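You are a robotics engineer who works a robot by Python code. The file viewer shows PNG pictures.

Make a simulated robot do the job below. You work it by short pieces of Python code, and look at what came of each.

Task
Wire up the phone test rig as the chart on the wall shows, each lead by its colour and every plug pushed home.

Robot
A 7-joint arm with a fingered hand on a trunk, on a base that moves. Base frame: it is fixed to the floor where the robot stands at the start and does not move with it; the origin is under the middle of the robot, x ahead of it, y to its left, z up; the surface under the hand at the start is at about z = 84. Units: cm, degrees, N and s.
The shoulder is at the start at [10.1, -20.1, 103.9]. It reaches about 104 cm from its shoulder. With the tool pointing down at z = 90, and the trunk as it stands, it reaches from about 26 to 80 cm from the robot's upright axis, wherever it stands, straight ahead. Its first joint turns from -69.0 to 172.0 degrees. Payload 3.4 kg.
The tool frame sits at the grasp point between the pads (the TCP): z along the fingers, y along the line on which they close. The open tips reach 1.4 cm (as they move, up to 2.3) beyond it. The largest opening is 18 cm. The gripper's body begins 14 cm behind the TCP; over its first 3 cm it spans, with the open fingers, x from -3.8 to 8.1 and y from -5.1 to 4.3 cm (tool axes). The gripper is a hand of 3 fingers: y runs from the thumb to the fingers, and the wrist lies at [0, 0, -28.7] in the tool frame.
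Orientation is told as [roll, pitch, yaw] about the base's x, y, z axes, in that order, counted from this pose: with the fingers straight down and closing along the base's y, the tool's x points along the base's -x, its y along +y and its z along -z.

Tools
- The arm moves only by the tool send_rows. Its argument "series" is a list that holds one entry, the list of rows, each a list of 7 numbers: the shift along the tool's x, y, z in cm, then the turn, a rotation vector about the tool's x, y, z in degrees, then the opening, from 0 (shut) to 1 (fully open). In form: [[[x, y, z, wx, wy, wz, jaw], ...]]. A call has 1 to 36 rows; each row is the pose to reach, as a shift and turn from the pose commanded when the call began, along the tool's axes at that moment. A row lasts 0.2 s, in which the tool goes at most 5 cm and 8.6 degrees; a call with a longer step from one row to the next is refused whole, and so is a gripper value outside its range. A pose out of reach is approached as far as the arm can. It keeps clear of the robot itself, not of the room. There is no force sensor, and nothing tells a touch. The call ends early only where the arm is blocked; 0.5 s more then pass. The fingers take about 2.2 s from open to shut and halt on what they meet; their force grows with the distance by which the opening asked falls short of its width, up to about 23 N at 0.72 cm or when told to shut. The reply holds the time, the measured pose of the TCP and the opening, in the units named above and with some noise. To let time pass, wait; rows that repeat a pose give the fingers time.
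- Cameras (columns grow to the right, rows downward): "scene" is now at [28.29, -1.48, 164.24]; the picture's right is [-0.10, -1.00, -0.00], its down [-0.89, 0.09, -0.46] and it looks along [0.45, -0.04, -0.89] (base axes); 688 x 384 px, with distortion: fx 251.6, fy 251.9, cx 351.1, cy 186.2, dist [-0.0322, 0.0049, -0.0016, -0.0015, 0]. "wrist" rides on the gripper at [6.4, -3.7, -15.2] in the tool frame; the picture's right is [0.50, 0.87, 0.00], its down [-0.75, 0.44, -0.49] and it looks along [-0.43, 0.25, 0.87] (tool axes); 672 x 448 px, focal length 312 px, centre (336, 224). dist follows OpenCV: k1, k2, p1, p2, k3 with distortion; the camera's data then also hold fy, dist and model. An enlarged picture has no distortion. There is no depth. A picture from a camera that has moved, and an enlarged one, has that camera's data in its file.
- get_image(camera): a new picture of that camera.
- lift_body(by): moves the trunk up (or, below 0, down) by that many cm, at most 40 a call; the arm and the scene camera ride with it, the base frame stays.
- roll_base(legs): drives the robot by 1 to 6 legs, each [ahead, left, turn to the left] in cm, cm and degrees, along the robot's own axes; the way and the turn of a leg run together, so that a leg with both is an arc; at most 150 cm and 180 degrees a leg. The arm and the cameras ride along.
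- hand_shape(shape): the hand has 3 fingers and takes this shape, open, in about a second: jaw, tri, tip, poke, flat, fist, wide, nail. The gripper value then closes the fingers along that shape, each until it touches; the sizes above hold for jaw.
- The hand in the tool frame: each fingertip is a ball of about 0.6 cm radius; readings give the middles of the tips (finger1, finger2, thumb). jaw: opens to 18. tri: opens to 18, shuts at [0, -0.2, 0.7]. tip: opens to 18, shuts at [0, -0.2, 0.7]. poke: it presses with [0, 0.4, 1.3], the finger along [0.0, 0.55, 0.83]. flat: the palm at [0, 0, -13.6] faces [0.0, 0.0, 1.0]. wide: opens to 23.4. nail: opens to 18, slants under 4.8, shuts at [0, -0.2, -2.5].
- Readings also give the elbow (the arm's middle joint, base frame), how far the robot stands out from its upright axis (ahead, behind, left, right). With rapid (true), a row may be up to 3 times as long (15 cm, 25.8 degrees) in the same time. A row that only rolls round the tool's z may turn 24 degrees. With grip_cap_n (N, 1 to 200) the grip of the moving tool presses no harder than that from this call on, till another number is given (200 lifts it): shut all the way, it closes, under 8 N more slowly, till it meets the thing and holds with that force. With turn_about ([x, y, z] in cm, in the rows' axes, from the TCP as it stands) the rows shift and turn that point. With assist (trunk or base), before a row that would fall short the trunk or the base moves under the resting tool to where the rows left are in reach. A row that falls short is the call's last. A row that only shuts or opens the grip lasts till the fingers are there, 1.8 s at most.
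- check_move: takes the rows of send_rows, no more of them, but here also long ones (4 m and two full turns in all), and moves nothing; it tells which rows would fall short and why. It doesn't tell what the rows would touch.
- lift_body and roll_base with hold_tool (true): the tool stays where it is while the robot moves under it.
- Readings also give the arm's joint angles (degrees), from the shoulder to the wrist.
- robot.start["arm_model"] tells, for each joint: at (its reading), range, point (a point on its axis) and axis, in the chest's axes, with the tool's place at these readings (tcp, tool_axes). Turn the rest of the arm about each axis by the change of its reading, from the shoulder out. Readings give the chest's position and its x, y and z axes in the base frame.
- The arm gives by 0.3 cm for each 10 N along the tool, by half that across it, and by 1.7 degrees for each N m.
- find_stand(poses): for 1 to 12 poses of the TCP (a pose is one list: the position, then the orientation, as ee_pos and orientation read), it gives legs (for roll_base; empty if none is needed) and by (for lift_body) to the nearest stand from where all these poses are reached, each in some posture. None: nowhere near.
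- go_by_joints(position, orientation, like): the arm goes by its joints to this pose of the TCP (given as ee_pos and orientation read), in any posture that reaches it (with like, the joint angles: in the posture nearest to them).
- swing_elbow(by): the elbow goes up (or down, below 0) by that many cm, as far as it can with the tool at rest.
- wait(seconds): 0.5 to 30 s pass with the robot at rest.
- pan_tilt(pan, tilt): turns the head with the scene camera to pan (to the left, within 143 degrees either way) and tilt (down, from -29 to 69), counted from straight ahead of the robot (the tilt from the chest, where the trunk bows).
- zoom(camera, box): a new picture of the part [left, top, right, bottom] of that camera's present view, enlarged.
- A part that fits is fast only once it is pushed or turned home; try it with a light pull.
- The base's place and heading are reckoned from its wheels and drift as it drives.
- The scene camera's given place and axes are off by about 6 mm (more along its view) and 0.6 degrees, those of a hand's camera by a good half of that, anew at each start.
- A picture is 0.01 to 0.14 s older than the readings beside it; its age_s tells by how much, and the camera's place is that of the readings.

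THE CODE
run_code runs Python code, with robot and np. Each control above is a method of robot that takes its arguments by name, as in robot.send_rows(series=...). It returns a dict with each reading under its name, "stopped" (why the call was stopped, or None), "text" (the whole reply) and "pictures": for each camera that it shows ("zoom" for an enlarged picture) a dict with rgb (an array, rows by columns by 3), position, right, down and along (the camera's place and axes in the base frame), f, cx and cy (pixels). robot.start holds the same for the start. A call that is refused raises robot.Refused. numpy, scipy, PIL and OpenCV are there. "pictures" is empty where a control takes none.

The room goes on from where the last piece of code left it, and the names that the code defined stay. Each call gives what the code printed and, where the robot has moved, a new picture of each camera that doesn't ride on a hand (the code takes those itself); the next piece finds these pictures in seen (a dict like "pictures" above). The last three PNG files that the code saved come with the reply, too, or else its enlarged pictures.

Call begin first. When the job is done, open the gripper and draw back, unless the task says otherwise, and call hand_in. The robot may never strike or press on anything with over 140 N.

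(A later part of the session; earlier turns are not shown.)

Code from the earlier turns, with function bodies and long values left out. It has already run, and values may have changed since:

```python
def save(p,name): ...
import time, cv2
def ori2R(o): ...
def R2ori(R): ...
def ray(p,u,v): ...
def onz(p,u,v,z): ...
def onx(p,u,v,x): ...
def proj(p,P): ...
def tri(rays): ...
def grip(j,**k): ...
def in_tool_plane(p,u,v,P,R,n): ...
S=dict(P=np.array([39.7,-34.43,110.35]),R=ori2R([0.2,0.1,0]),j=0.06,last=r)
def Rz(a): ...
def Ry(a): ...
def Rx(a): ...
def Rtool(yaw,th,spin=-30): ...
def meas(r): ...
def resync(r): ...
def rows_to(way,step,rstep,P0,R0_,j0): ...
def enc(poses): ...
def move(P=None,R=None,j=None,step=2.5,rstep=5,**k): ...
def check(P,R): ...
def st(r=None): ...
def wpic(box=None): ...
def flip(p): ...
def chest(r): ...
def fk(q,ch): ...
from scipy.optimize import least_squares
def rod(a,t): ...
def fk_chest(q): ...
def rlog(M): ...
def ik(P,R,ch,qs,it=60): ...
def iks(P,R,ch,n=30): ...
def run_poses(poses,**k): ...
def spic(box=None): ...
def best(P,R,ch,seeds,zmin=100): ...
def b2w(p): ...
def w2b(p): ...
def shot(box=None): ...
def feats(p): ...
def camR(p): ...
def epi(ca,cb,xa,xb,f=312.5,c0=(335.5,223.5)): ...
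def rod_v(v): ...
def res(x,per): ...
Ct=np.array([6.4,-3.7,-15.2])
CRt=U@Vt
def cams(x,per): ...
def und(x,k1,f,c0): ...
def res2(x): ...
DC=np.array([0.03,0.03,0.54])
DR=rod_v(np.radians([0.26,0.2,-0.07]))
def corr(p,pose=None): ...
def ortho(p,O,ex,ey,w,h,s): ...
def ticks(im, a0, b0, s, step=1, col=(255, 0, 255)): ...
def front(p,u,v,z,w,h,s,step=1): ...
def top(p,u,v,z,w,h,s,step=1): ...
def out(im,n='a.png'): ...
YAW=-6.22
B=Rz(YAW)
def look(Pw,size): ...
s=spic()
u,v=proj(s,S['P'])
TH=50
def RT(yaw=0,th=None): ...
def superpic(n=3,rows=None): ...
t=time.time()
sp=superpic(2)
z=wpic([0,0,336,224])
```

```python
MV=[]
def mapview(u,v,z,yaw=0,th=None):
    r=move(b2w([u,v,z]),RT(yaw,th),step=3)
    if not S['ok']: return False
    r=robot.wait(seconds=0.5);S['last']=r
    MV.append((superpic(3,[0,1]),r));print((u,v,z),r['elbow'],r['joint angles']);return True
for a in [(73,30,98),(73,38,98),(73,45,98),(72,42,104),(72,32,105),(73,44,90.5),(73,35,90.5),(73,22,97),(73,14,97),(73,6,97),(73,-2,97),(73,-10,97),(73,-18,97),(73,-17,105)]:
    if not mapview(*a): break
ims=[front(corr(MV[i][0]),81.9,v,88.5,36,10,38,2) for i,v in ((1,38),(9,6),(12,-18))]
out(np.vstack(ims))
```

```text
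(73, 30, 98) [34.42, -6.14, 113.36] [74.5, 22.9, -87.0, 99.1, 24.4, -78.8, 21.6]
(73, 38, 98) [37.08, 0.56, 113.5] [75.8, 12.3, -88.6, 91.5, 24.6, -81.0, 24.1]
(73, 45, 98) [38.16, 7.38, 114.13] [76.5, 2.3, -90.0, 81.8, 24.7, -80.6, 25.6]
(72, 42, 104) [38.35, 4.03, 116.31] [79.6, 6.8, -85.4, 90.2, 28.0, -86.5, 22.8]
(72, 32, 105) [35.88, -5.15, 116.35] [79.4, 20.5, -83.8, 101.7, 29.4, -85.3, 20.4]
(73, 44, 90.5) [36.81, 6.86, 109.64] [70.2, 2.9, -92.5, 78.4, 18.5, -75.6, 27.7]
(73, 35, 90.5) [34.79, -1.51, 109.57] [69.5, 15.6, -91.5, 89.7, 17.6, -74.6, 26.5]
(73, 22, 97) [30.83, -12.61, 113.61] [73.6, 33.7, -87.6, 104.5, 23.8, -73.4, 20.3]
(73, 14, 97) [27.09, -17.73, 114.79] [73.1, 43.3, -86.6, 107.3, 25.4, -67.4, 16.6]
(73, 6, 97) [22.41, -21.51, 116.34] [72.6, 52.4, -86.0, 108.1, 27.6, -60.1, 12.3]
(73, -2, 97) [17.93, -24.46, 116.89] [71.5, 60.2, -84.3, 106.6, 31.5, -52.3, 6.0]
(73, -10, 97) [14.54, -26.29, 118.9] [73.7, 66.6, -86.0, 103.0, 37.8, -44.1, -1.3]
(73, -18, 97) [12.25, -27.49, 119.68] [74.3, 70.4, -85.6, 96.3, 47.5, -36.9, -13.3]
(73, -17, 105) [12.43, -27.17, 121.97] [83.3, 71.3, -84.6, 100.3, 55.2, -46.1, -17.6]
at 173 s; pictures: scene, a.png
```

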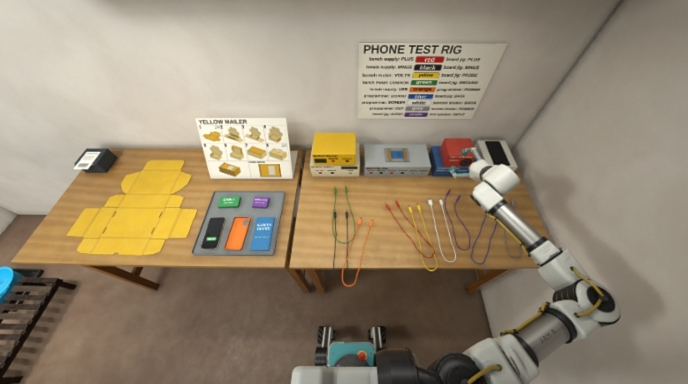

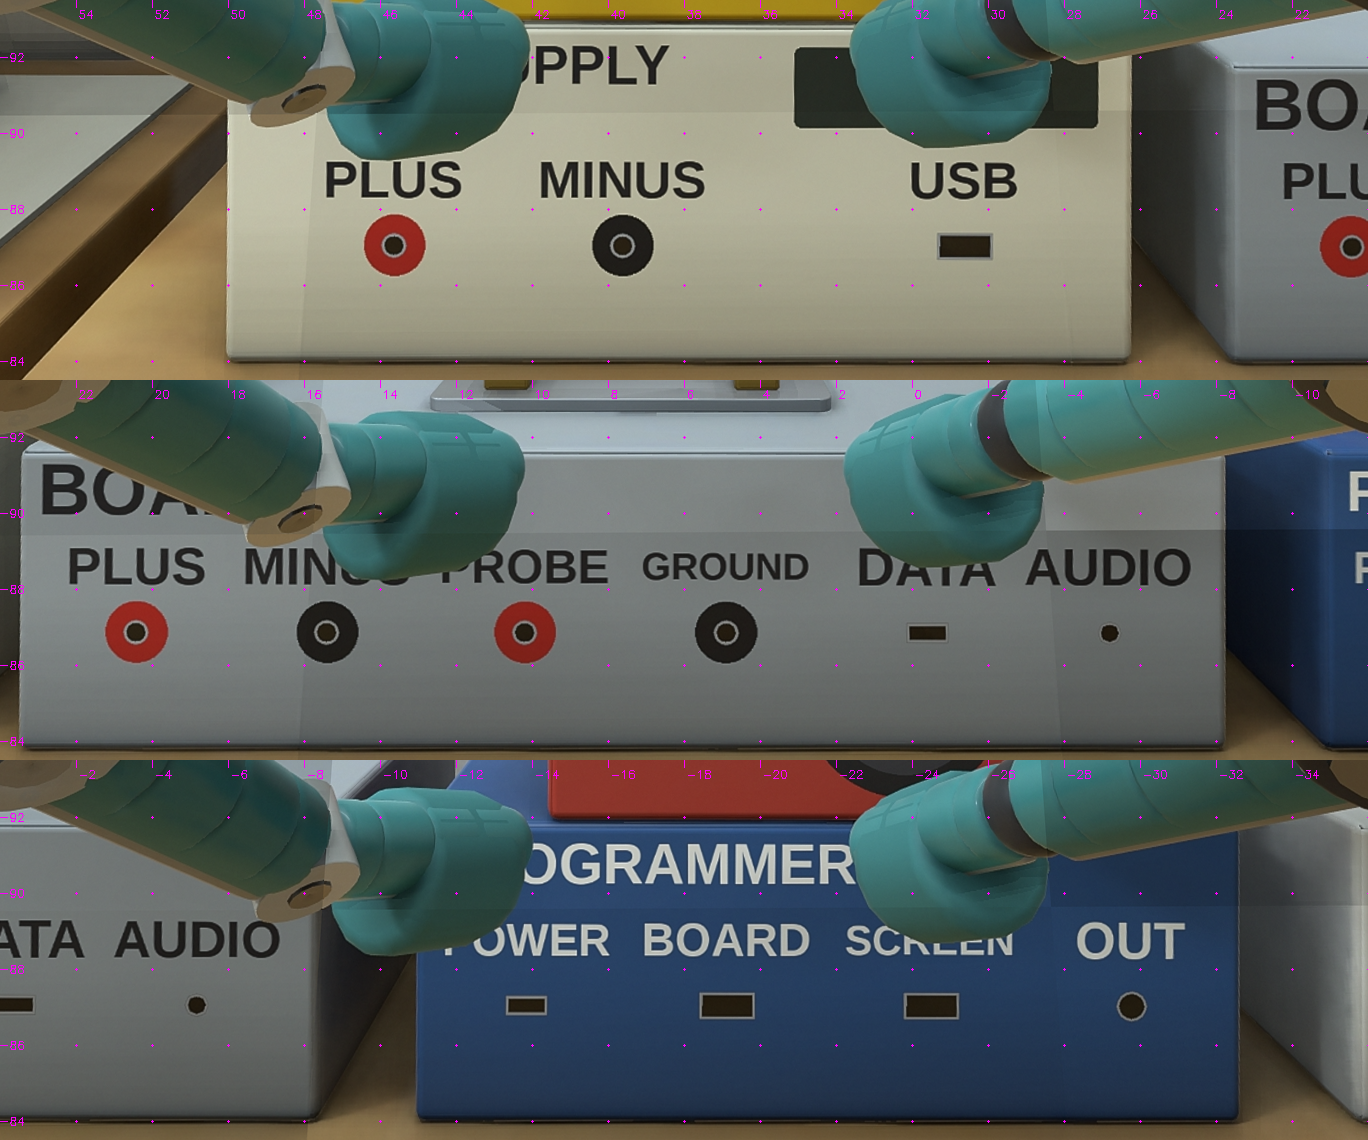

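```python
for a in [(73,-25,104),(73,-14,92),(73,-26,97),(73,-33,97,-8),(73,-40,97,-18),(73,-44,96,-25)]:
    print(check(b2w(a[:3]),RT(a[3] if len(a)>3 else 0)).split('\n')[0])
    if not mapview(*a): break
ims=[front(corr(MV[i][0]),81.9,v,z,36,10,38,2) for i,v,z in ((4,38,96),(13,-18,96),(len(MV)-2,-40,88.5))]
out(np.vstack(ims))
```

```text
every row is in reach
(73, -25, 104) [10.9, -27.76, 122.07] [82.5, 73.0, -83.4, 90.8, 65.8, -40.9, -32.2]
every row is in reach
(73, -14, 92) [13.7, -26.37, 117.25] [68.3, 67.2, -85.9, 96.5, 35.8, -35.6, -2.5]
every row is in reach
(73, -26, 97) [11.28, -27.57, 120.35] [76.5, 72.1, -86.1, 87.5, 62.2, -32.2, -29.9]
every row is in reach
(73, -33, 97) [11.74, -27.59, 120.66] [76.7, 71.4, -86.6, 80.5, 61.1, -32.3, -26.9]
every row is in reach
(73, -40, 97) [13.19, -27.18, 120.1] [75.8, 69.1, -85.0, 71.8, 58.4, -33.9, -21.9]
every row is in reach
(73, -44, 96) [14.99, -26.26, 119.74] [77.4, 66.5, -88.2, 64.9, 56.4, -33.9, -16.4]
at 184 s; pictures: scene, a.png
```

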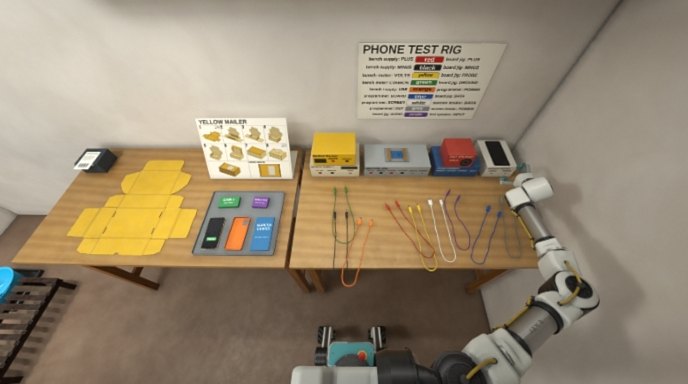

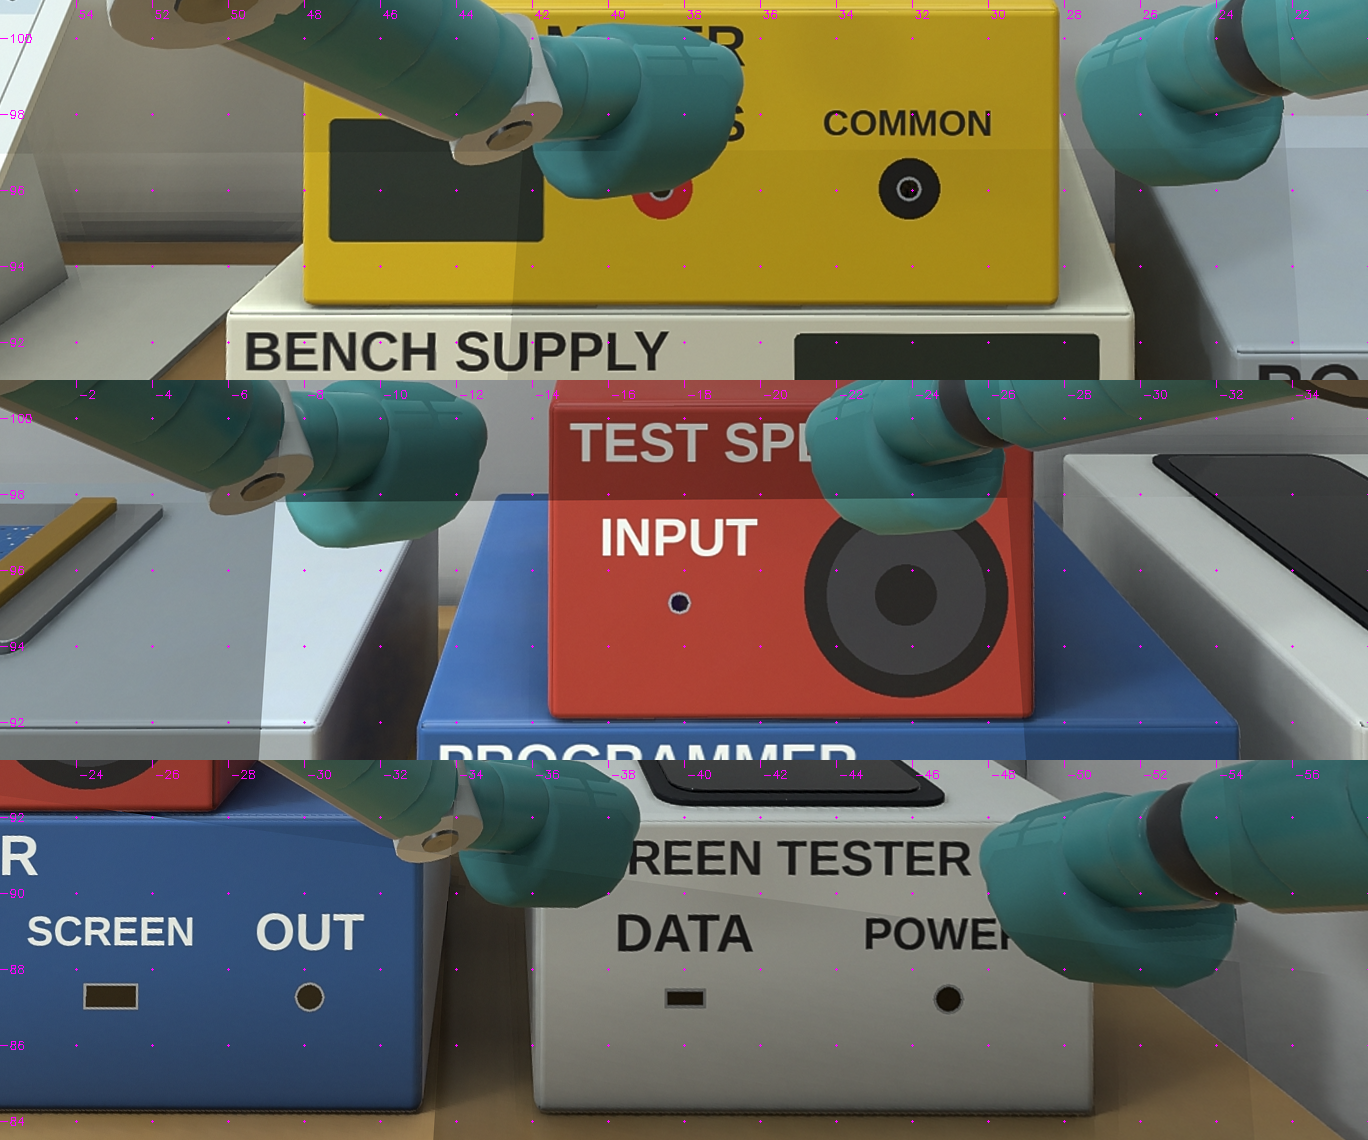

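```python
UF=81.9;MS=30;V0,Z0=53.,102.;MW,MH=int(106*MS),int(19*MS)
BOX=dict(supply=(26.3,50,84.3,92.5),meter=(28.4,47.8,93.3,100.5),jig=(-8.0,23.2,84.3,91.4),prog=(-32.3,-11.2,84.4,91.7),spk=(-26.9,-14.7,92.4,100.1),test=(-50.6,-36.3,84.5,91.6))
def m2b(x,y): return V0-x/MS,Z0-y/MS
def b2m(v,z): return (V0-v)*MS,(Z0-z)*MS
FACE=np.zeros((MH,MW),np.uint8)
for i,(k,(a,b,c,d)) in enumerate(BOX.items()):
    x0,y0=b2m(b,d);x1,y1=b2m(a,c);FACE[int(y0):int(y1),int(x0):int(x1)]=i+1
def Hplane(p,u=UF):
    # map pixel -> picture pixel
    K=np.array([[p['f'],0,p['cx']],[0,p['f'],p['cy']],[0,0,1]]);R=camR(p)
    return K@R.T@np.c_[b2w([0,-1/MS,0]),[0,0,-1/MS],b2w([u,V0,Z0])-p['position']]
def rect(p,im=None,interp=cv2.INTER_LINEAR):
    return cv2.warpPerspective(p['rgb'] if im is None else im,Hplane(p),(MW,MH),flags=interp|cv2.WARP_INVERSE_MAP)
m35=np.full((896,1344),255,np.uint8)
for poly in ([(105,0),(360,0),(330,445),(440,510),(590,515),(590,635),(400,620),(180,540),(145,350)],[(625,0),(730,0),(730,415),(625,415)],[(990,0),(1275,0),(1215,500),(1160,565),(905,585),(895,630),(760,630),(760,510),(1040,435)]):
    cv2.fillPoly(m35,[np.array(poly)],0)
m35[:300]=0;m35[:4]=0;m35[-4:]=0;m35[:,:4]=0;m35[:,-4:]=0
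m35=cv2.resize(m35[::-1,::-1],(2016,1344),interpolation=cv2.INTER_NEAREST)
def gray(im):
    im=im.astype(np.float32);return (im[...,0]*0.2+im[...,1]*0.6+im[...,2]*0.2)
def valid(p,m):
    v=rect(p,m,cv2.INTER_NEAREST)>0
    X,Y=np.meshgrid(np.arange(MW),np.arange(MH));H=Hplane(p);d=H[2,0]*X+H[2,1]*Y+H[2,2]
    return v&(d>5)&(d<42)
def subpix(c):
    _,mx,_,(x,y)=cv2.minMaxLoc(c)
    if x==0 or y==0 or x==c.shape[1]-1 or y==c.shape[0]-1: return None,0
    n=c[y-1:y+2,x-1:x+2].astype(float);g=np.array([n[1,2]-n[1,0],n[2,1]-n[0,1]])/2
    hxy=(n[2,2]+n[0,0]-n[0,2]-n[2,0])/4
    Hh=np.array([[n[1,2]+n[1,0]-2*n[1,1],hxy],[hxy,n[2,1]+n[0,1]-2*n[1,1]]])
    if np.linalg.det(Hh)<=1e-9: return None,0
    d=-np.linalg.solve(Hh,g)
    if np.abs(d).max()>1: return None,0
    return np.array([x,y])+d,mx
PV=[corr(p) for p,_ in MV]
def build(PV):
    G=[gray(rect(p)) for p in PV];Vd=[valid(p,m35) for p in PV];return G,Vd
def tracks(PV,sr,hp=16):
    G,Vd=build(PV);obs=[];pts=[];taken=np.zeros((MH,MW),np.uint8)
    ok=[cv2.erode(v.astype(np.uint8),np.ones((2*hp+5,2*hp+5),np.uint8)) for v in Vd]
    fo=cv2.erode((FACE>0).astype(np.uint8),np.ones((2*hp-5,2*hp-5),np.uint8))
    cand=[]
    for i,p in enumerate(PV):
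        c=cv2.goodFeaturesToTrack(G[i],300,0.05,16,mask=ok[i]*fo,blockSize=13)
        if c is None: continue
        for x,y in c[:,0].astype(int): cand.append((np.linalg.norm(b2w([UF,*m2b(x,y)])-p['position']),i,x,y))
    cand.sort()
    for _,i,x,y in cand:
        if taken[y,x] or y<hp+sr or y>=MH-hp-sr or x<hp+sr or x>=MW-hp-sr: continue
        cv2.circle(taken,(int(x),int(y)),16,1,-1);T=G[i][y-hp:y+hp+1,x-hp:x+hp+1];o=[]
        for j,p in enumerate(PV):
            if not ok[j][y,x]: continue
            if j==i: d=np.zeros(2)
            else:
                d,mx=subpix(cv2.matchTemplate(G[j][y-hp-sr:y+hp+sr+1,x-hp-sr:x+hp+sr+1],T,cv2.TM_CCOEFF_NORMED))
                if d is None or mx<0.9: continue
                d=d-sr
            h=Hplane(p)@np.r_[x+d[0],y+d[1],1];o.append((j,len(pts),h[0]/h[2],h[1]/h[2]))
        if len(o)>1: obs+=o;pts.append((*m2b(x,y),FACE[y,x]-1))
    return np.array(obs),np.array(pts)
obs,tp=tracks(PV,14);print(obs.shape,tp.shape,np.bincount(obs[:,0].astype(int)))
from scipy.sparse import lil_matrix
PRI=[(p['position'],camR(p)) for p in PV]
def ba(obs,tp,freeu=True):
    nc=len(PRI);ci=obs[:,0].astype(int);pi=obs[:,1].astype(int);bi=tp[:,2].astype(int);bc=np.array([(b[0]+b[1])/2 for b in BOX.values()])
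    def un(x): return x[:3],x[3:15].reshape(6,2),x[15:15+6*nc].reshape(nc,6),x[15+6*nc:].reshape(-1,2)
    def f(x):
        k,bu,c,pt=un(x);O=np.array([PRI[i][0]+c[i,:3] for i in range(nc)]);R=np.array([rod_v(np.radians(c[i,3:]))@PRI[i][1] for i in range(nc)])
        X=np.c_[UF+bu[bi,0]+np.radians(bu[bi,1])*(pt[:,0]-bc[bi]),pt]@B.T
        q=np.einsum('nij,ni->nj',R[ci],X[pi]-O[ci]);ff=(308+k[0])*3
        e=np.c_[1007.5+3*k[1]+ff*q[:,0]/q[:,2]-obs[:,2],671.5+3*k[2]+ff*q[:,1]/q[:,2]-obs[:,3]]
        return np.r_[e.ravel()/0.3,(c/np.array([.15,.15,.15,.25,.25,.25])).ravel(),k/np.array([3,1,1]),(bu/(np.array([.2,.5]) if freeu else 1e-3)).ravel()]
    x0=np.r_[np.zeros(15+6*nc),tp[:,:2].ravel()];n=len(obs);J=lil_matrix((2*n+6*nc+15,len(x0)),dtype=int)
    for a in range(n):
        for rr in (2*a,2*a+1):
            J[rr,:3]=1;J[rr,3+2*bi[pi[a]]:5+2*bi[pi[a]]]=1;J[rr,15+6*ci[a]:21+6*ci[a]]=1;J[rr,15+6*nc+2*pi[a]:17+6*nc+2*pi[a]]=1
    for a in range(6*nc): J[2*n+a,15+a]=1
    for a in range(15): J[2*n+6*nc+a,a]=1
    from scipy.optimize._numdiff import approx_derivative,group_columns
    grp=group_columns(J);x=x0.copy()
    for it in range(12):
        e=f(x);w=np.ones(len(e));w[:2*n]=1/np.sqrt(1+(e[:2*n]/(2 if it>2 else 20))**2)
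        Jm=approx_derivative(f,x,method='2-point',abs_step=1e-5,sparsity=(J,grp)).toarray()*w[:,None]
        x-=np.linalg.solve(Jm.T@Jm+1e-6*np.eye(len(x)),Jm.T@(e*w))
    print('med px',np.median(np.abs(f(x)[:2*n]))*0.3);return un(x)
k,bu,c,pt=ba(obs,tp);print(k);print(bu);print(c)
```

```text
(1921, 4) (339, 3) [116 110  95 129 140  55  63 119 107  92  89 105 107 162 134  74  89  61  49  25]
med px 0.04569513282751814
[3.32 1.17 1.44]
[[ 0.26 -0.12]
 [ 0.24 -0.11]
 [ 0.32 -0.13]
 [ 0.39 -0.14]
 [ 0.37 -0.13]
 [ 0.44 -0.14]]
[[ 0.    0.03  0.06 -0.05 -0.33 -0.04]
 [-0.05 -0.09  0.06 -0.17 -0.33 -0.04]
 [-0.03 -0.05  0.04 -0.16 -0.43  0.  ]
 [ 0.03 -0.12  0.06 -0.07 -0.43 -0.02]
 [-0.01 -0.04  0.02 -0.14 -0.36 -0.08]
 [-0.01 -0.08  0.14 -0.09 -0.32  0.01]
 [ 0.02  0.06 -0.05 -0.05 -0.2   0.02]
 [-0.09 -0.06  0.15 -0.09 -0.37  0.  ]
 [-0.16 -0.01 -0.01 -0.05 -0.36 -0.05]
 [-0.03 -0.02  0.15 -0.13 -0.48 -0.06]
 [-0.05  0.1  -0.09 -0.09 -0.36  0.03]
 [-0.05 -0.07 -0.01 -0.08 -0.41 -0.06]
 [-0.1  -0.09 -0.02 -0.13 -0.52  0.04]
 [-0.13 -0.01 -0.1  -0.06 -0.5  -0.07]
 [-0.17 -0.03 -0.06 -0.18 -0.42  0.01]
 [-0.02  0.09 -0.09 -0.19 -0.39 -0.04]
 [-0.11  0.02 -0.06 -0.1  -0.32  0.07]
 [-0.09  0.04 -0.02 -0.15 -0.25  0.07]
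 [-0.06  0.25 -0.09 -0.21 -0.32  0.09]
 [-0.02  0.18 -0.07 -0.2  -0.25  0.2 ]]
at 184 s; pictures: none, as the robot has not moved
```

```python
def ba(obs,tp,su=1e-3,sk=(3,1e-3,1e-3),f0=312.5):
    nc=len(PRI);ci=obs[:,0].astype(int);pi=obs[:,1].astype(int);bi=tp[:,2].astype(int)
    def un(x): return x[:3],x[3:5],x[5:5+6*nc].reshape(nc,6),x[5+6*nc:].reshape(-1,2)
    def f(x):
        k,bu,c,pt=un(x);O=np.array([PRI[i][0]+c[i,:3] for i in range(nc)]);R=np.array([rod_v(np.radians(c[i,3:]))@PRI[i][1] for i in range(nc)])
        X=np.c_[UF+bu[0]+np.radians(bu[1])*pt[:,0],pt]@B.T
        q=np.einsum('nij,ni->nj',R[ci],X[pi]-O[ci]);ff=(f0+k[0])*3
        e=np.c_[1007.5+3*k[1]+ff*q[:,0]/q[:,2]-obs[:,2],671.5+3*k[2]+ff*q[:,1]/q[:,2]-obs[:,3]]
        return np.r_[e.ravel()/0.15,(c/np.array([.12,.12,.12,.25,.25,.25])).ravel(),k/np.array(sk),bu/su]
    x0=np.r_[np.zeros(5+6*nc),tp[:,:2].ravel()];n=len(obs);J=lil_matrix((2*n+6*nc+5,len(x0)),dtype=int)
    for a in range(n):
        for rr in (2*a,2*a+1):
            J[rr,:5]=1;J[rr,5+6*ci[a]:11+6*ci[a]]=1;J[rr,5+6*nc+2*pi[a]:7+6*nc+2*pi[a]]=1
    for a in range(6*nc): J[2*n+a,5+a]=1
    for a in range(5): J[2*n+6*nc+a,a]=1
    from scipy.optimize._numdiff import approx_derivative,group_columns
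    grp=group_columns(J);x=x0.copy()
    for it in range(12):
        e=f(x);w=np.ones(len(e));w[:2*n]=1/np.sqrt(1+(e[:2*n]/(2 if it>2 else 40))**2)
        Jm=approx_derivative(f,x,method='2-point',abs_step=1e-5,sparsity=(J,grp)).toarray()*w[:,None]
        x-=np.linalg.solve(Jm.T@Jm+1e-6*np.eye(len(x)),Jm.T@(e*w))
    print('med px',np.median(np.abs(f(x)[:2*n]))*0.15,'cost',np.sum((f(x)*w)**2));return un(x)
for sk in [(3,1e-3,1e-3),(3,2,2),(1e-3,1e-3,1e-3)]:
    k,bu,c,pt=ba(obs,tp,1.0,sk);print(k,bu,c.mean(0),c.std(0))
```

```text
med px 0.03982174660694682 cost 1144.1151150588025
[1.78 0.   0.  ] [ 0.71 -0.16] [-0.    0.   -0.   -0.11 -0.17  0.01] [0.05 0.11 0.07 0.04 0.07 0.04]
med px 0.040123909400108466 cost 1144.0385373736444
[1.02 0.56 0.58] [ 0.63 -0.16] [-0.    0.   -0.   -0.11 -0.2   0.02] [0.05 0.1  0.07 0.05 0.08 0.04]
med px 0.039214758820747875 cost 1143.5912307243236
[0. 0. 0.] [ 0.56 -0.16] [-0.    0.   -0.   -0.12 -0.24  0.03] [0.04 0.1  0.07 0.04 0.07 0.04]
at 184 s; pictures: none, as the robot has not moved
```

```python
FS=1.0
PV=[corr(MV[i][0],(PRI[i][0]+c[i,:3],rod_v(np.radians(c[i,3:]))@PRI[i][1])) for i in range(len(MV))]
YAW=YAW+0.16;B=Rz(YAW);UF=81.9+bu[0]
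DR=DR@rod_v(np.mean([PRI[i][1].T@np.radians(c[i,3:]) for i in range(len(MV))],0));print(YAW,UF,np.degrees(rlog(DR)))
def Hplane(p,u=None):
    u=UF if u is None else u
    K=np.array([[p['f'],0,p['cx']],[0,p['f'],p['cy']],[0,0,1]]);R=camR(p)
    return K@R.T@np.c_[b2w([0,-1/MS,0]),[0,0,-1/MS],b2w([u,V0,Z0])-p['position']]
X,Y=np.meshgrid(np.arange(MW),np.arange(MH));vv,zz=m2b(X,Y)
acc=np.zeros((MH,MW,3));wt=np.zeros((MH,MW))
for p in PV:
    im=rect(p).astype(np.float32);va=valid(p,m35).astype(np.uint8);o=w2b(p['position'])
    d2=(UF-o[0])**2+(vv-o[1])**2+(zz-o[2])**2
    w=np.minimum(cv2.distanceTransform(va,cv2.DIST_L2,3),25)/25*(700/d2)**3
    acc+=im*w[...,None];wt+=w
MAP=(acc/np.maximum(wt,1e-9)[...,None]).astype(np.uint8);MG=gray(MAP)
out(np.vstack([MAP[:,:1590],MAP[:,1590:]]))
SO=dict(sP=(45.6,87),sM=(39.6,87),sU=(30.6,87),mV=(38.6,96),mC=(32.1,96),jP=(20.4,87),jM=(15.4,87),jR=(10.2,87),jG=(4.9,87),jD=(-0.4,87),jA=(-5.2,87),pP=(-13.8,87),pB=(-19.1,87),pS=(-24.5,87),pO=(-29.8,87),kI=(-17.9,95),tD=(-39.7,87),tP=(-46.6,87))
tiles=[]
for k_,(v,z) in SO.items():
    x,y=b2m(v,z);x,y=int(x),int(y);g=MG[y-30:y+31,x-30:x+31]
    # centre by point symmetry
    for it in range(3):
        g=MG[y-34:y+35,x-34:x+35];T=g[10:-10,10:-10][::-1,::-1].copy()
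        cc=cv2.matchTemplate(MG[y-54:y+55,x-54:x+55],T,cv2.TM_CCOEFF_NORMED);d,mx=subpix(cc);d=(d-30)/2
        cx,cy=x+d[0],y+d[1];x,y=int(round(cx)),int(round(cy))
    SO[k_]=m2b(cx,cy);print(k_,np.round(SO[k_],3),round(mx,3))
    t=cv2.resize(cv2.getRectSubPix(MAP,(60,60),(cx,cy)),None,fx=2.5,fy=2.5,interpolation=cv2.INTER_CUBIC);cv2.putText(t,k_,(2,14),0,0.5,(255,0,255));tiles.append(t)
out(np.vstack([np.hstack(tiles[:9]),np.hstack(tiles[9:])]),'b.png')
```

```text
-6.06 82.4593397156763 [ 0.01  0.21 -0.16]
sP [45.34 87.11] 0.959
sM [39.33 87.1 ] 0.968
sU [30.32 87.09] 0.989
mV [38.32 96.11] 0.976
mC [31.82 96.11] 0.959
jP [20.11 87.08] 0.984
jM [15.11 87.08] 0.972
jR [ 9.9  87.08] 0.96
jG [ 4.61 87.07] 0.966
jD [-0.69 87.06] 0.972
jA [-5.5  87.06] 0.95
pP [-14.2   87.06] 0.955
pB [-19.51  87.05] 0.966
pS [-24.91  87.04] 0.927
pO [-30.21  87.04] 0.928
kI [-18.22  95.06] 0.969
Traceback (most recent call last):
  File "code30", line 26, in <module>
    cc=cv2.matchTemplate(MG[y-54:y+55,x-54:x+55],T,cv2.TM_CCOEFF_NORMED);d,mx=subpix(cc);d=(d-30)/2
                                                                                            ~^~~
TypeError: unsupported operand type(s) for -: 'NoneType' and 'int'
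at 184 s; pictures: a.png
```

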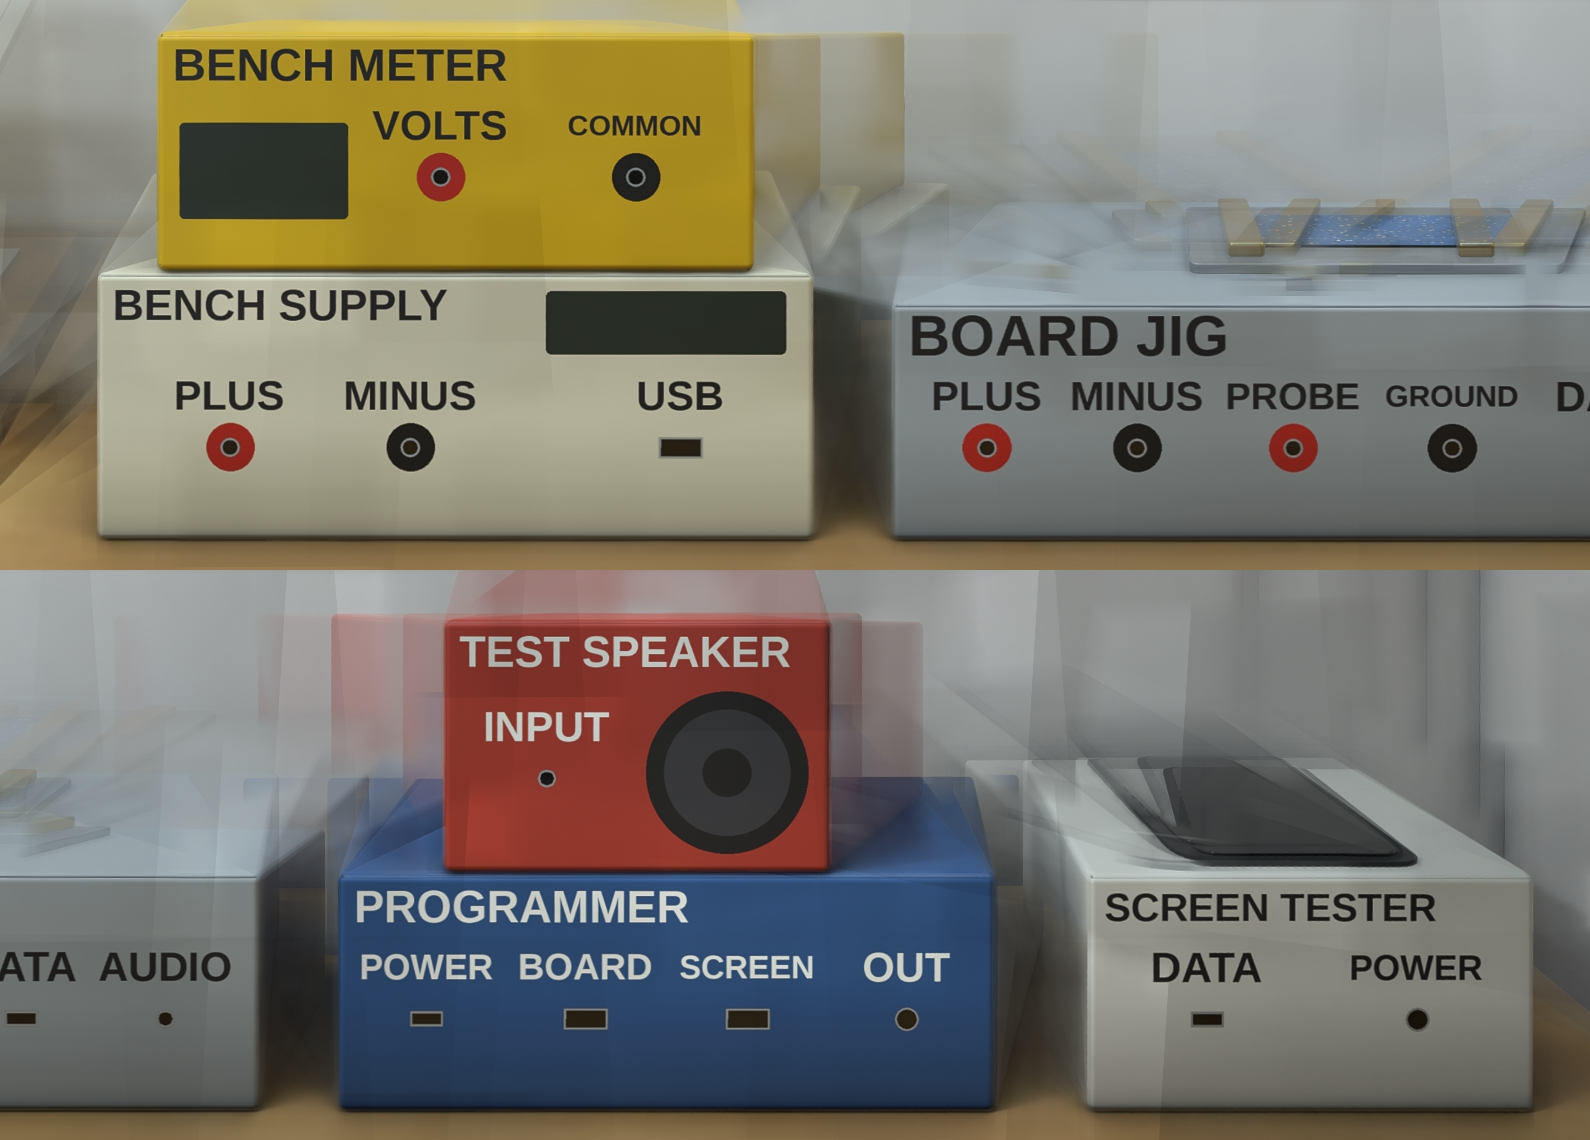

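```python
SO['tD']=(-40.23,87.03);SO['tP']=(-47.23,87.02)
for k_ in ('tD','tP'):
    x,y=np.round(b2m(*SO[k_])).astype(int)
    T=MG[y-24:y+25,x-24:x+25][::-1,::-1].copy();d,mx=subpix(cv2.matchTemplate(MG[y-34:y+35,x-34:x+35],T,cv2.TM_CCOEFF_NORMED));d=(d-10)/2
    SO[k_]=m2b(x+d[0],y+d[1]);print(k_,SO[k_],mx)
BOX=dict(supply=(26.0,49.6,84.3,92.6),meter=(28.0,47.6,93.3,100.6),jig=(-8.5,23.1,84.3,91.6),prog=(-33,-11.4,84.3,91.6),spk=(-27.5,-14.9,92.3,100.1),test=(-51,-36.3,84.3,91.5))
FACE[:]=0
for i,(k_,(a,b,c_,d)) in enumerate(BOX.items()):
    x0,y0=b2m(b,d);x1,y1=b2m(a,c_);FACE[int(y0):int(y1),int(x0):int(x1)]=i+1
HP=16
MF=cv2.goodFeaturesToTrack(MG,900,0.03,12,mask=cv2.erode((FACE>0).astype(np.uint8),np.ones((2*HP-3,2*HP-3),np.uint8)),blockSize=13)[:,0].astype(int)
MF=np.vstack([MF,[np.round(b2m(*s_)).astype(int) for s_ in SO.values()]]);print(len(MF))
MGb=cv2.GaussianBlur(MG,(0,0),0.9)
CORR=dict(R=np.eye(3),t=np.zeros(3))   # reading frame -> map frame
def setpose(p,o,R):
    q=dict(p);q.update(position=o,right=R[:,0],down=R[:,1],along=R[:,2]);return q
def cw(p):
    p=corr(p);return setpose(p,CORR['R']@p['position']+CORR['t'],CORR['R']@camR(p))
def locate(p,srs=(22,5),thr=0.85,verbose=False):
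    """p: corrected picture with prior pose; gives refined picture"""
    o0,R0_=p['position'],camR(p);h,w=p['rgb'].shape[:2];g=gray(p['rgb'])
    for sr in srs:
        G=rect(p,g,cv2.INTER_CUBIC);H=Hplane(p);a=np.c_[MF,np.ones(len(MF))]@H.T;px=a[:,:2]/a[:,2:]
        m=(a[:,2]>5)&(a[:,2]<48)&(px[:,0]>12)&(px[:,0]<w-12)&(px[:,1]>12)&(px[:,1]<h-12);XX=[];xx=[]
        for x,y in MF[m]:
            if y<HP+sr or y>=MH-HP-sr or x<HP+sr or x>=MW-HP-sr: continue
            d,mx=subpix(cv2.matchTemplate(G[y-HP-sr:y+HP+sr+1,x-HP-sr:x+HP+sr+1],MGb[y-HP:y+HP+1,x-HP:x+HP+1],cv2.TM_CCOEFF_NORMED))
            if d is None or mx<thr: continue
            hh=H@np.r_[x+d[0]-sr,y+d[1]-sr,1];xx.append(hh[:2]/hh[2]);XX.append(b2w([UF,*m2b(x,y)]))
        if len(XX)<6: print('locate: few',len(XX));return None
        XX=np.array(XX);xx=np.array(xx);sc=p['f']/312.5
        def f(x):
            q=(XX-o0-x[:3])@(rod_v(np.radians(x[3:]))@R0_)
            return np.r_[((np.array([p['cx'],p['cy']])+p['f']*q[:,:2]/q[:,2:])-xx).ravel()/(0.1*sc**0.5),x/np.array([.5,.5,.5,.3,.3,.3])]
        x=np.r_[p['position']-o0,np.degrees(rlog(camR(p)@R0_.T))]
        for fs in ((30,8,2) if sr>8 else (4,1.5)): s_=least_squares(f,x,loss='cauchy',f_scale=fs);x=s_.x
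        p=setpose(p,o0+x[:3],rod_v(np.radians(x[3:]))@R0_)
    e=np.linalg.norm(s_.fun[:-6].reshape(-1,2),axis=1)*0.1*sc**0.5
    p['n']=int((e<0.4*sc).sum());p['e']=float(np.median(e));p['dx']=x
    if verbose: print('locate n',p['n'],'/',len(e),'med',round(p['e'],3),'dx',x)
    return p
for i in range(2):
    t=time.time();q=locate(cw(wpic()),verbose=True);print(time.time()-t)
r=move(b2w([73,-20,97]),RT(),step=3);r=move(b2w([73,10,92]),RT(),j=0.05,step=3);robot.wait(seconds=0.5)
for i in range(3):
    q=locate(cw(wpic()),verbose=True)
```

```text
tD (np.float64(-40.23083218352555), np.float64(87.03156566957946)) 0.9659014940261841
tP (np.float64(-47.23925435737948), np.float64(87.02481963895006)) 0.9592137336730957
437
locate n 43 / 43 med 0.038 dx [ 0.04  0.27 -0.09 -0.02 -0.06 -0.1 ]
0.9941298961639404
locate n 43 / 43 med 0.038 dx [ 0.04  0.27 -0.09 -0.02 -0.05 -0.1 ]
0.7637348175048828
locate n 78 / 83 med 0.055 dx [-0.02  0.15 -0.07 -0.03 -0.13 -0.09]
locate n 78 / 83 med 0.056 dx [-0.02  0.15 -0.07 -0.03 -0.13 -0.09]
locate n 78 / 83 med 0.057 dx [-0.02  0.15 -0.07 -0.03 -0.13 -0.09]
at 189 s; pictures: scene
```

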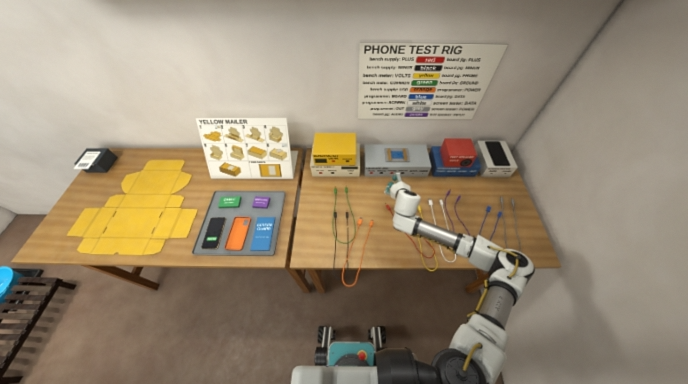

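```python
HE=[]
for yaw,th,sp in [(0,50,-30),(25,50,-30),(-25,50,-30),(0,25,-30),(0,62,-30),(0,45,10),(0,45,-70),(20,30,-50),(-20,30,-10),(-25,55,-60),(25,55,0),(0,50,-30)]:
    r=move(b2w([72,12,95]),Rtool(YAW+yaw,th,sp),rstep=7);r=robot.wait(seconds=0.5)
    w=wpic();q=locate(cw(w),srs=(26,5),verbose=True)
    if q is not None: HE.append((q,w,r,S['P'].copy(),S['R'].copy()))
def hefit(srcs):
    def f(x):
        e=[]
        for (q,*_),(P,R) in zip(HE,srcs):
            e+=[*(P+R@x[:3]+x[6:9]-q['position'])/0.08,*np.degrees(rlog(rod_v(np.radians(x[9:12]))@R@CRt@rod_v(np.radians(x[3:6]))@camR(q).T))/0.1]
        return np.array(e)
    s_=least_squares(f,np.r_[Ct,np.zeros(9)]);print(s_.x,s_.fun.reshape(-1,6).std(0));return s_.x
xa=hefit([meas(h[2]) for h in HE]);xb=hefit([(h[1]['position']-camR(h[1])@CRt.T@Ct,camR(h[1])@CRt.T) for h in HE]);xc=hefit([h[3:5] for h in HE])
print(Ct+CRt@DC)
```

```text
locate n 146 / 149 med 0.074 dx [ 0.    0.05  0.12  0.02  0.05 -0.07]
locate n 87 / 88 med 0.054 dx [-0.02 -0.18 -0.04 -0.   -0.12 -0.06]
locate n 91 / 91 med 0.083 dx [-0.02  0.17 -0.01 -0.04 -0.07  0.04]
locate n 107 / 110 med 0.077 dx [-0.04  0.05  0.21  0.1  -0.05  0.  ]
locate n 192 / 193 med 0.072 dx [-0.01 -0.04 -0.13  0.06  0.   -0.06]
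locate n 109 / 109 med 0.049 dx [ 0.06 -0.28  0.09 -0.02 -0.    0.05]
locate n 98 / 98 med 0.053 dx [-0.03  0.23  0.13 -0.02 -0.04  0.  ]
locate n 138 / 139 med 0.06 dx [ 0.03 -0.11  0.26  0.04 -0.04  0.03]
locate n 128 / 135 med 0.073 dx [ 0.    0.1   0.05  0.07  0.01 -0.07]
locate n 96 / 96 med 0.05 dx [ 0.25  0.35  0.06  0.1   0.05 -0.01]
locate n 102 / 102 med 0.046 dx [ 0.1  -0.38  0.05  0.08  0.   -0.04]
locate n 152 / 155 med 0.07 dx [ 0.02  0.04 -0.02  0.01  0.02 -0.06]
[  6.45  -3.68 -15.18   0.04   0.16  -0.14   0.57  -0.09  -0.1   -0.02  -0.04   0.04] [0.66 0.61 0.78 0.55 0.38 0.56]
[  6.5   -3.71 -15.05   0.     0.25  -0.23   0.46  -0.05   0.1    0.09  -0.02  -0.08] [0.6  0.5  0.78 0.44 0.44 0.42]
[  6.35  -3.72 -15.32   0.1    0.28  -0.22   0.54  -0.23  -0.23  -0.07   0.15   0.1 ] [0.73 0.47 0.5  1.14 1.21 1.26]
[  6.16  -3.53 -14.74]
at 219 s; pictures: scene
```

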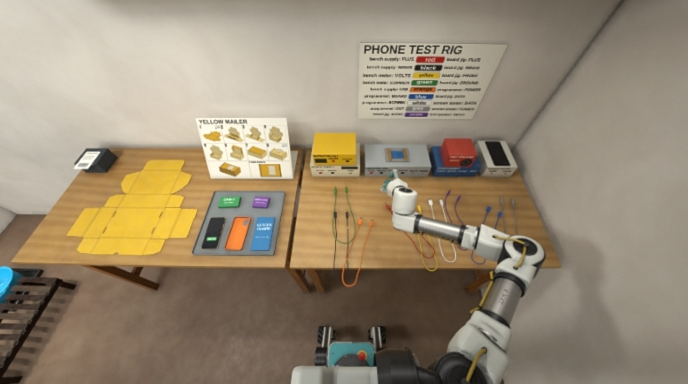

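```python
CT=np.array([6.47,-3.70,-15.13]);CR=CRt@rod_v(np.radians([0.02,0.2,-0.18]))
DC=CRt.T@(np.array([6.49,-3.71,-15.08])-Ct);DR=rod_v(np.radians([0.01,0.22,-0.2]));UF=81.94;ZT=84.07
def tool_of(q):
    R=camR(q)@CR.T;return q['position']-R@CT,R
def look(Pw,size,base=None):
    w=base if base is not None else cw(wpic());u,v=proj(w,Pw);d=(np.array(Pw)-w['position'])@w['along']
    hh=max(size/2*w['f']/d*1.25,37.4);hw=hh*1.5
    hh=min(hh,223);hw=min(hw,335)
    u=np.clip(u,hw,672-hw);v=np.clip(v,hh,448-hh)
    z=corr(wpic([u-hw,v-hh,u+hw,v+hh]));return setpose(z,w['position'],camR(w))
def sview(u=62,v=0,w=110,h=48,s=12):
    p=spic();a=[proj(p,b2w([u+i*h/2,v+j*w/2,ZT])) for i in(-1,1) for j in(-1,1)];a=np.array(a)
    z=spic([*np.maximum(a.min(0),0),*np.minimum(a.max(0),[688,384])]);return top(z,u,v,ZT+0.3,w,h,s,5)
r=move(b2w([68,30,98]),RT(0,5),rstep=7);r=robot.wait(seconds=0.5);st()
w=cw(wpic());q=locate(w,verbose=True) or w
ims=[]
for (u,v) in [(60.5,36),(57,24.5),(73,35)]:
    z=look(b2w([u,v,84.5]),11,q);ims.append(top(z,u,v,84.6,11,11,42,1))
r=move(b2w([62,30,98]),RT(0,0),rstep=7);r=robot.wait(seconds=0.5);w=cw(wpic());q=locate(w,verbose=True) or w
for (u,v) in [(60.5,36),(57,24.5)]:
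    z=look(b2w([u,v,84.5]),11,q);ims.append(top(z,u,v,84.6,11,11,42,1))
out(np.hstack([ims[3],ims[4],ims[2]]),'a.png')
```

```text
P [70.58 22.33 97.93] err [-0.21 -0.32 -0.07] rerr [0.01 0.53 0.03] w 0.88 elbow [38.53, 0.67, 125.91] q [94.8, 11.7, -91.4, 70.4, 88.7, -87.7, -1.4]
locate n 101 / 103 med 0.083 dx [ 0.02 -0.05  0.11  0.05 -0.   -0.04]
locate n 107 / 107 med 0.098 dx [ 0.04 -0.09  0.08  0.1  -0.13  0.06]
at 223 s; pictures: scene, a.png
```

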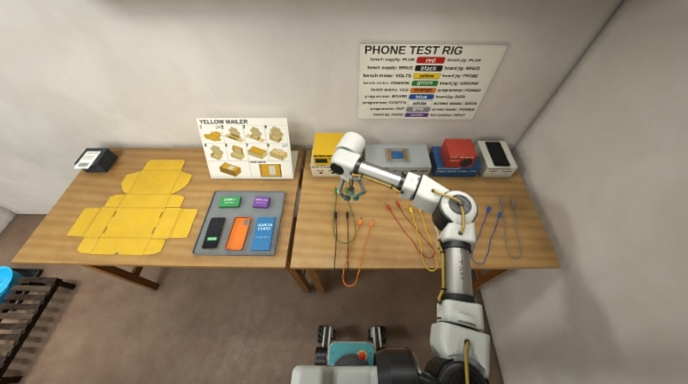

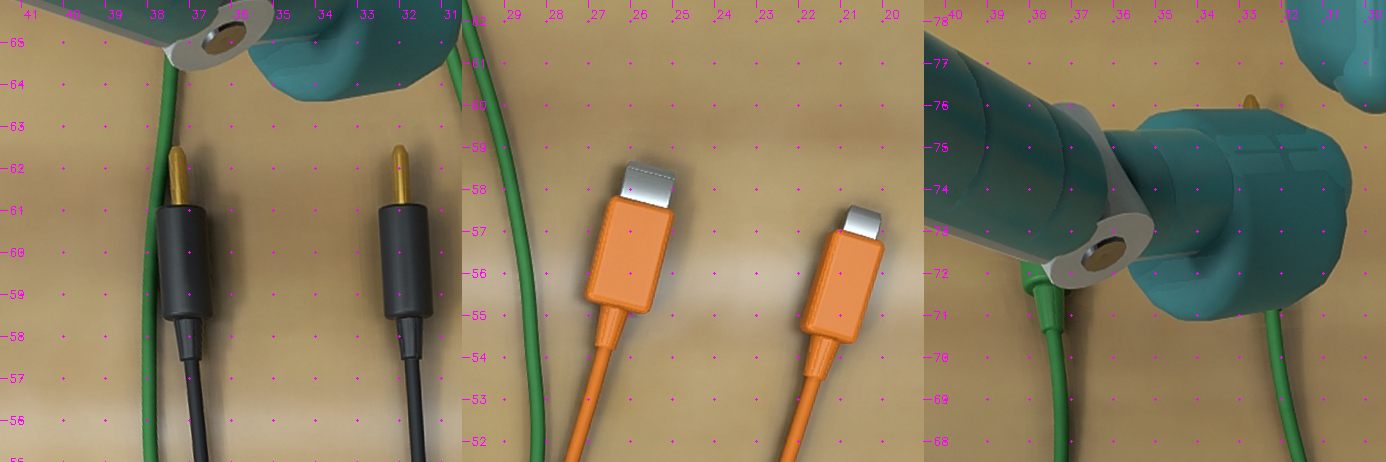

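```python
ims=[]
for (uu,vv_),L in [((70,-15),[(66.5,-10),(71,-19)]),((66,-36),[(61,-35),(66,-44.5)])]:
    r=move(b2w([uu,vv_,98]),RT(-10 if vv_<-20 else 0,5 if vv_>-20 else 15),rstep=7);r=robot.wait(seconds=0.5);st()
    w=cw(wpic());q=locate(w,verbose=True) or w
    for (u,v) in L:
        z=look(b2w([u,v,84.5]),11,q);ims.append(top(z,u,v,84.6,11,11,52,1))
out(np.vstack([np.hstack(ims[:2]),np.hstack(ims[2:])]),'a.png')
r=move(b2w([70,-30,115]),RT(-10,40),rstep=7)
out(sview(v=10,u=55,w=90,h=56,s=12),'b.png')
```

```text
P [ 68.11 -22.49  98.28] err [ 0.08 -0.18  0.28] rerr [-0.09  0.22  0.34] w 0.88 elbow [28.69, -17.44, 125.36] q [96.2, 42.8, -92.1, 58.2, 90.4, -87.4, -45.0]
locate n 171 / 176 med 0.073 dx [-0.02 -0.06  0.04  0.06 -0.09 -0.06]
P [ 61.77 -42.69  98.25] err [-0.06  0.08  0.25] rerr [-0.17  0.55  0.21] w 0.88 elbow [21.75, -23.41, 124.41] q [95.1, 56.2, -89.4, 50.9, 87.7, -78.4, -55.7]
locate n 116 / 118 med 0.062 dx [ 0.08 -0.08  0.02  0.02 -0.01 -0.01]
at 235 s; pictures: scene, a.png, b.png
```

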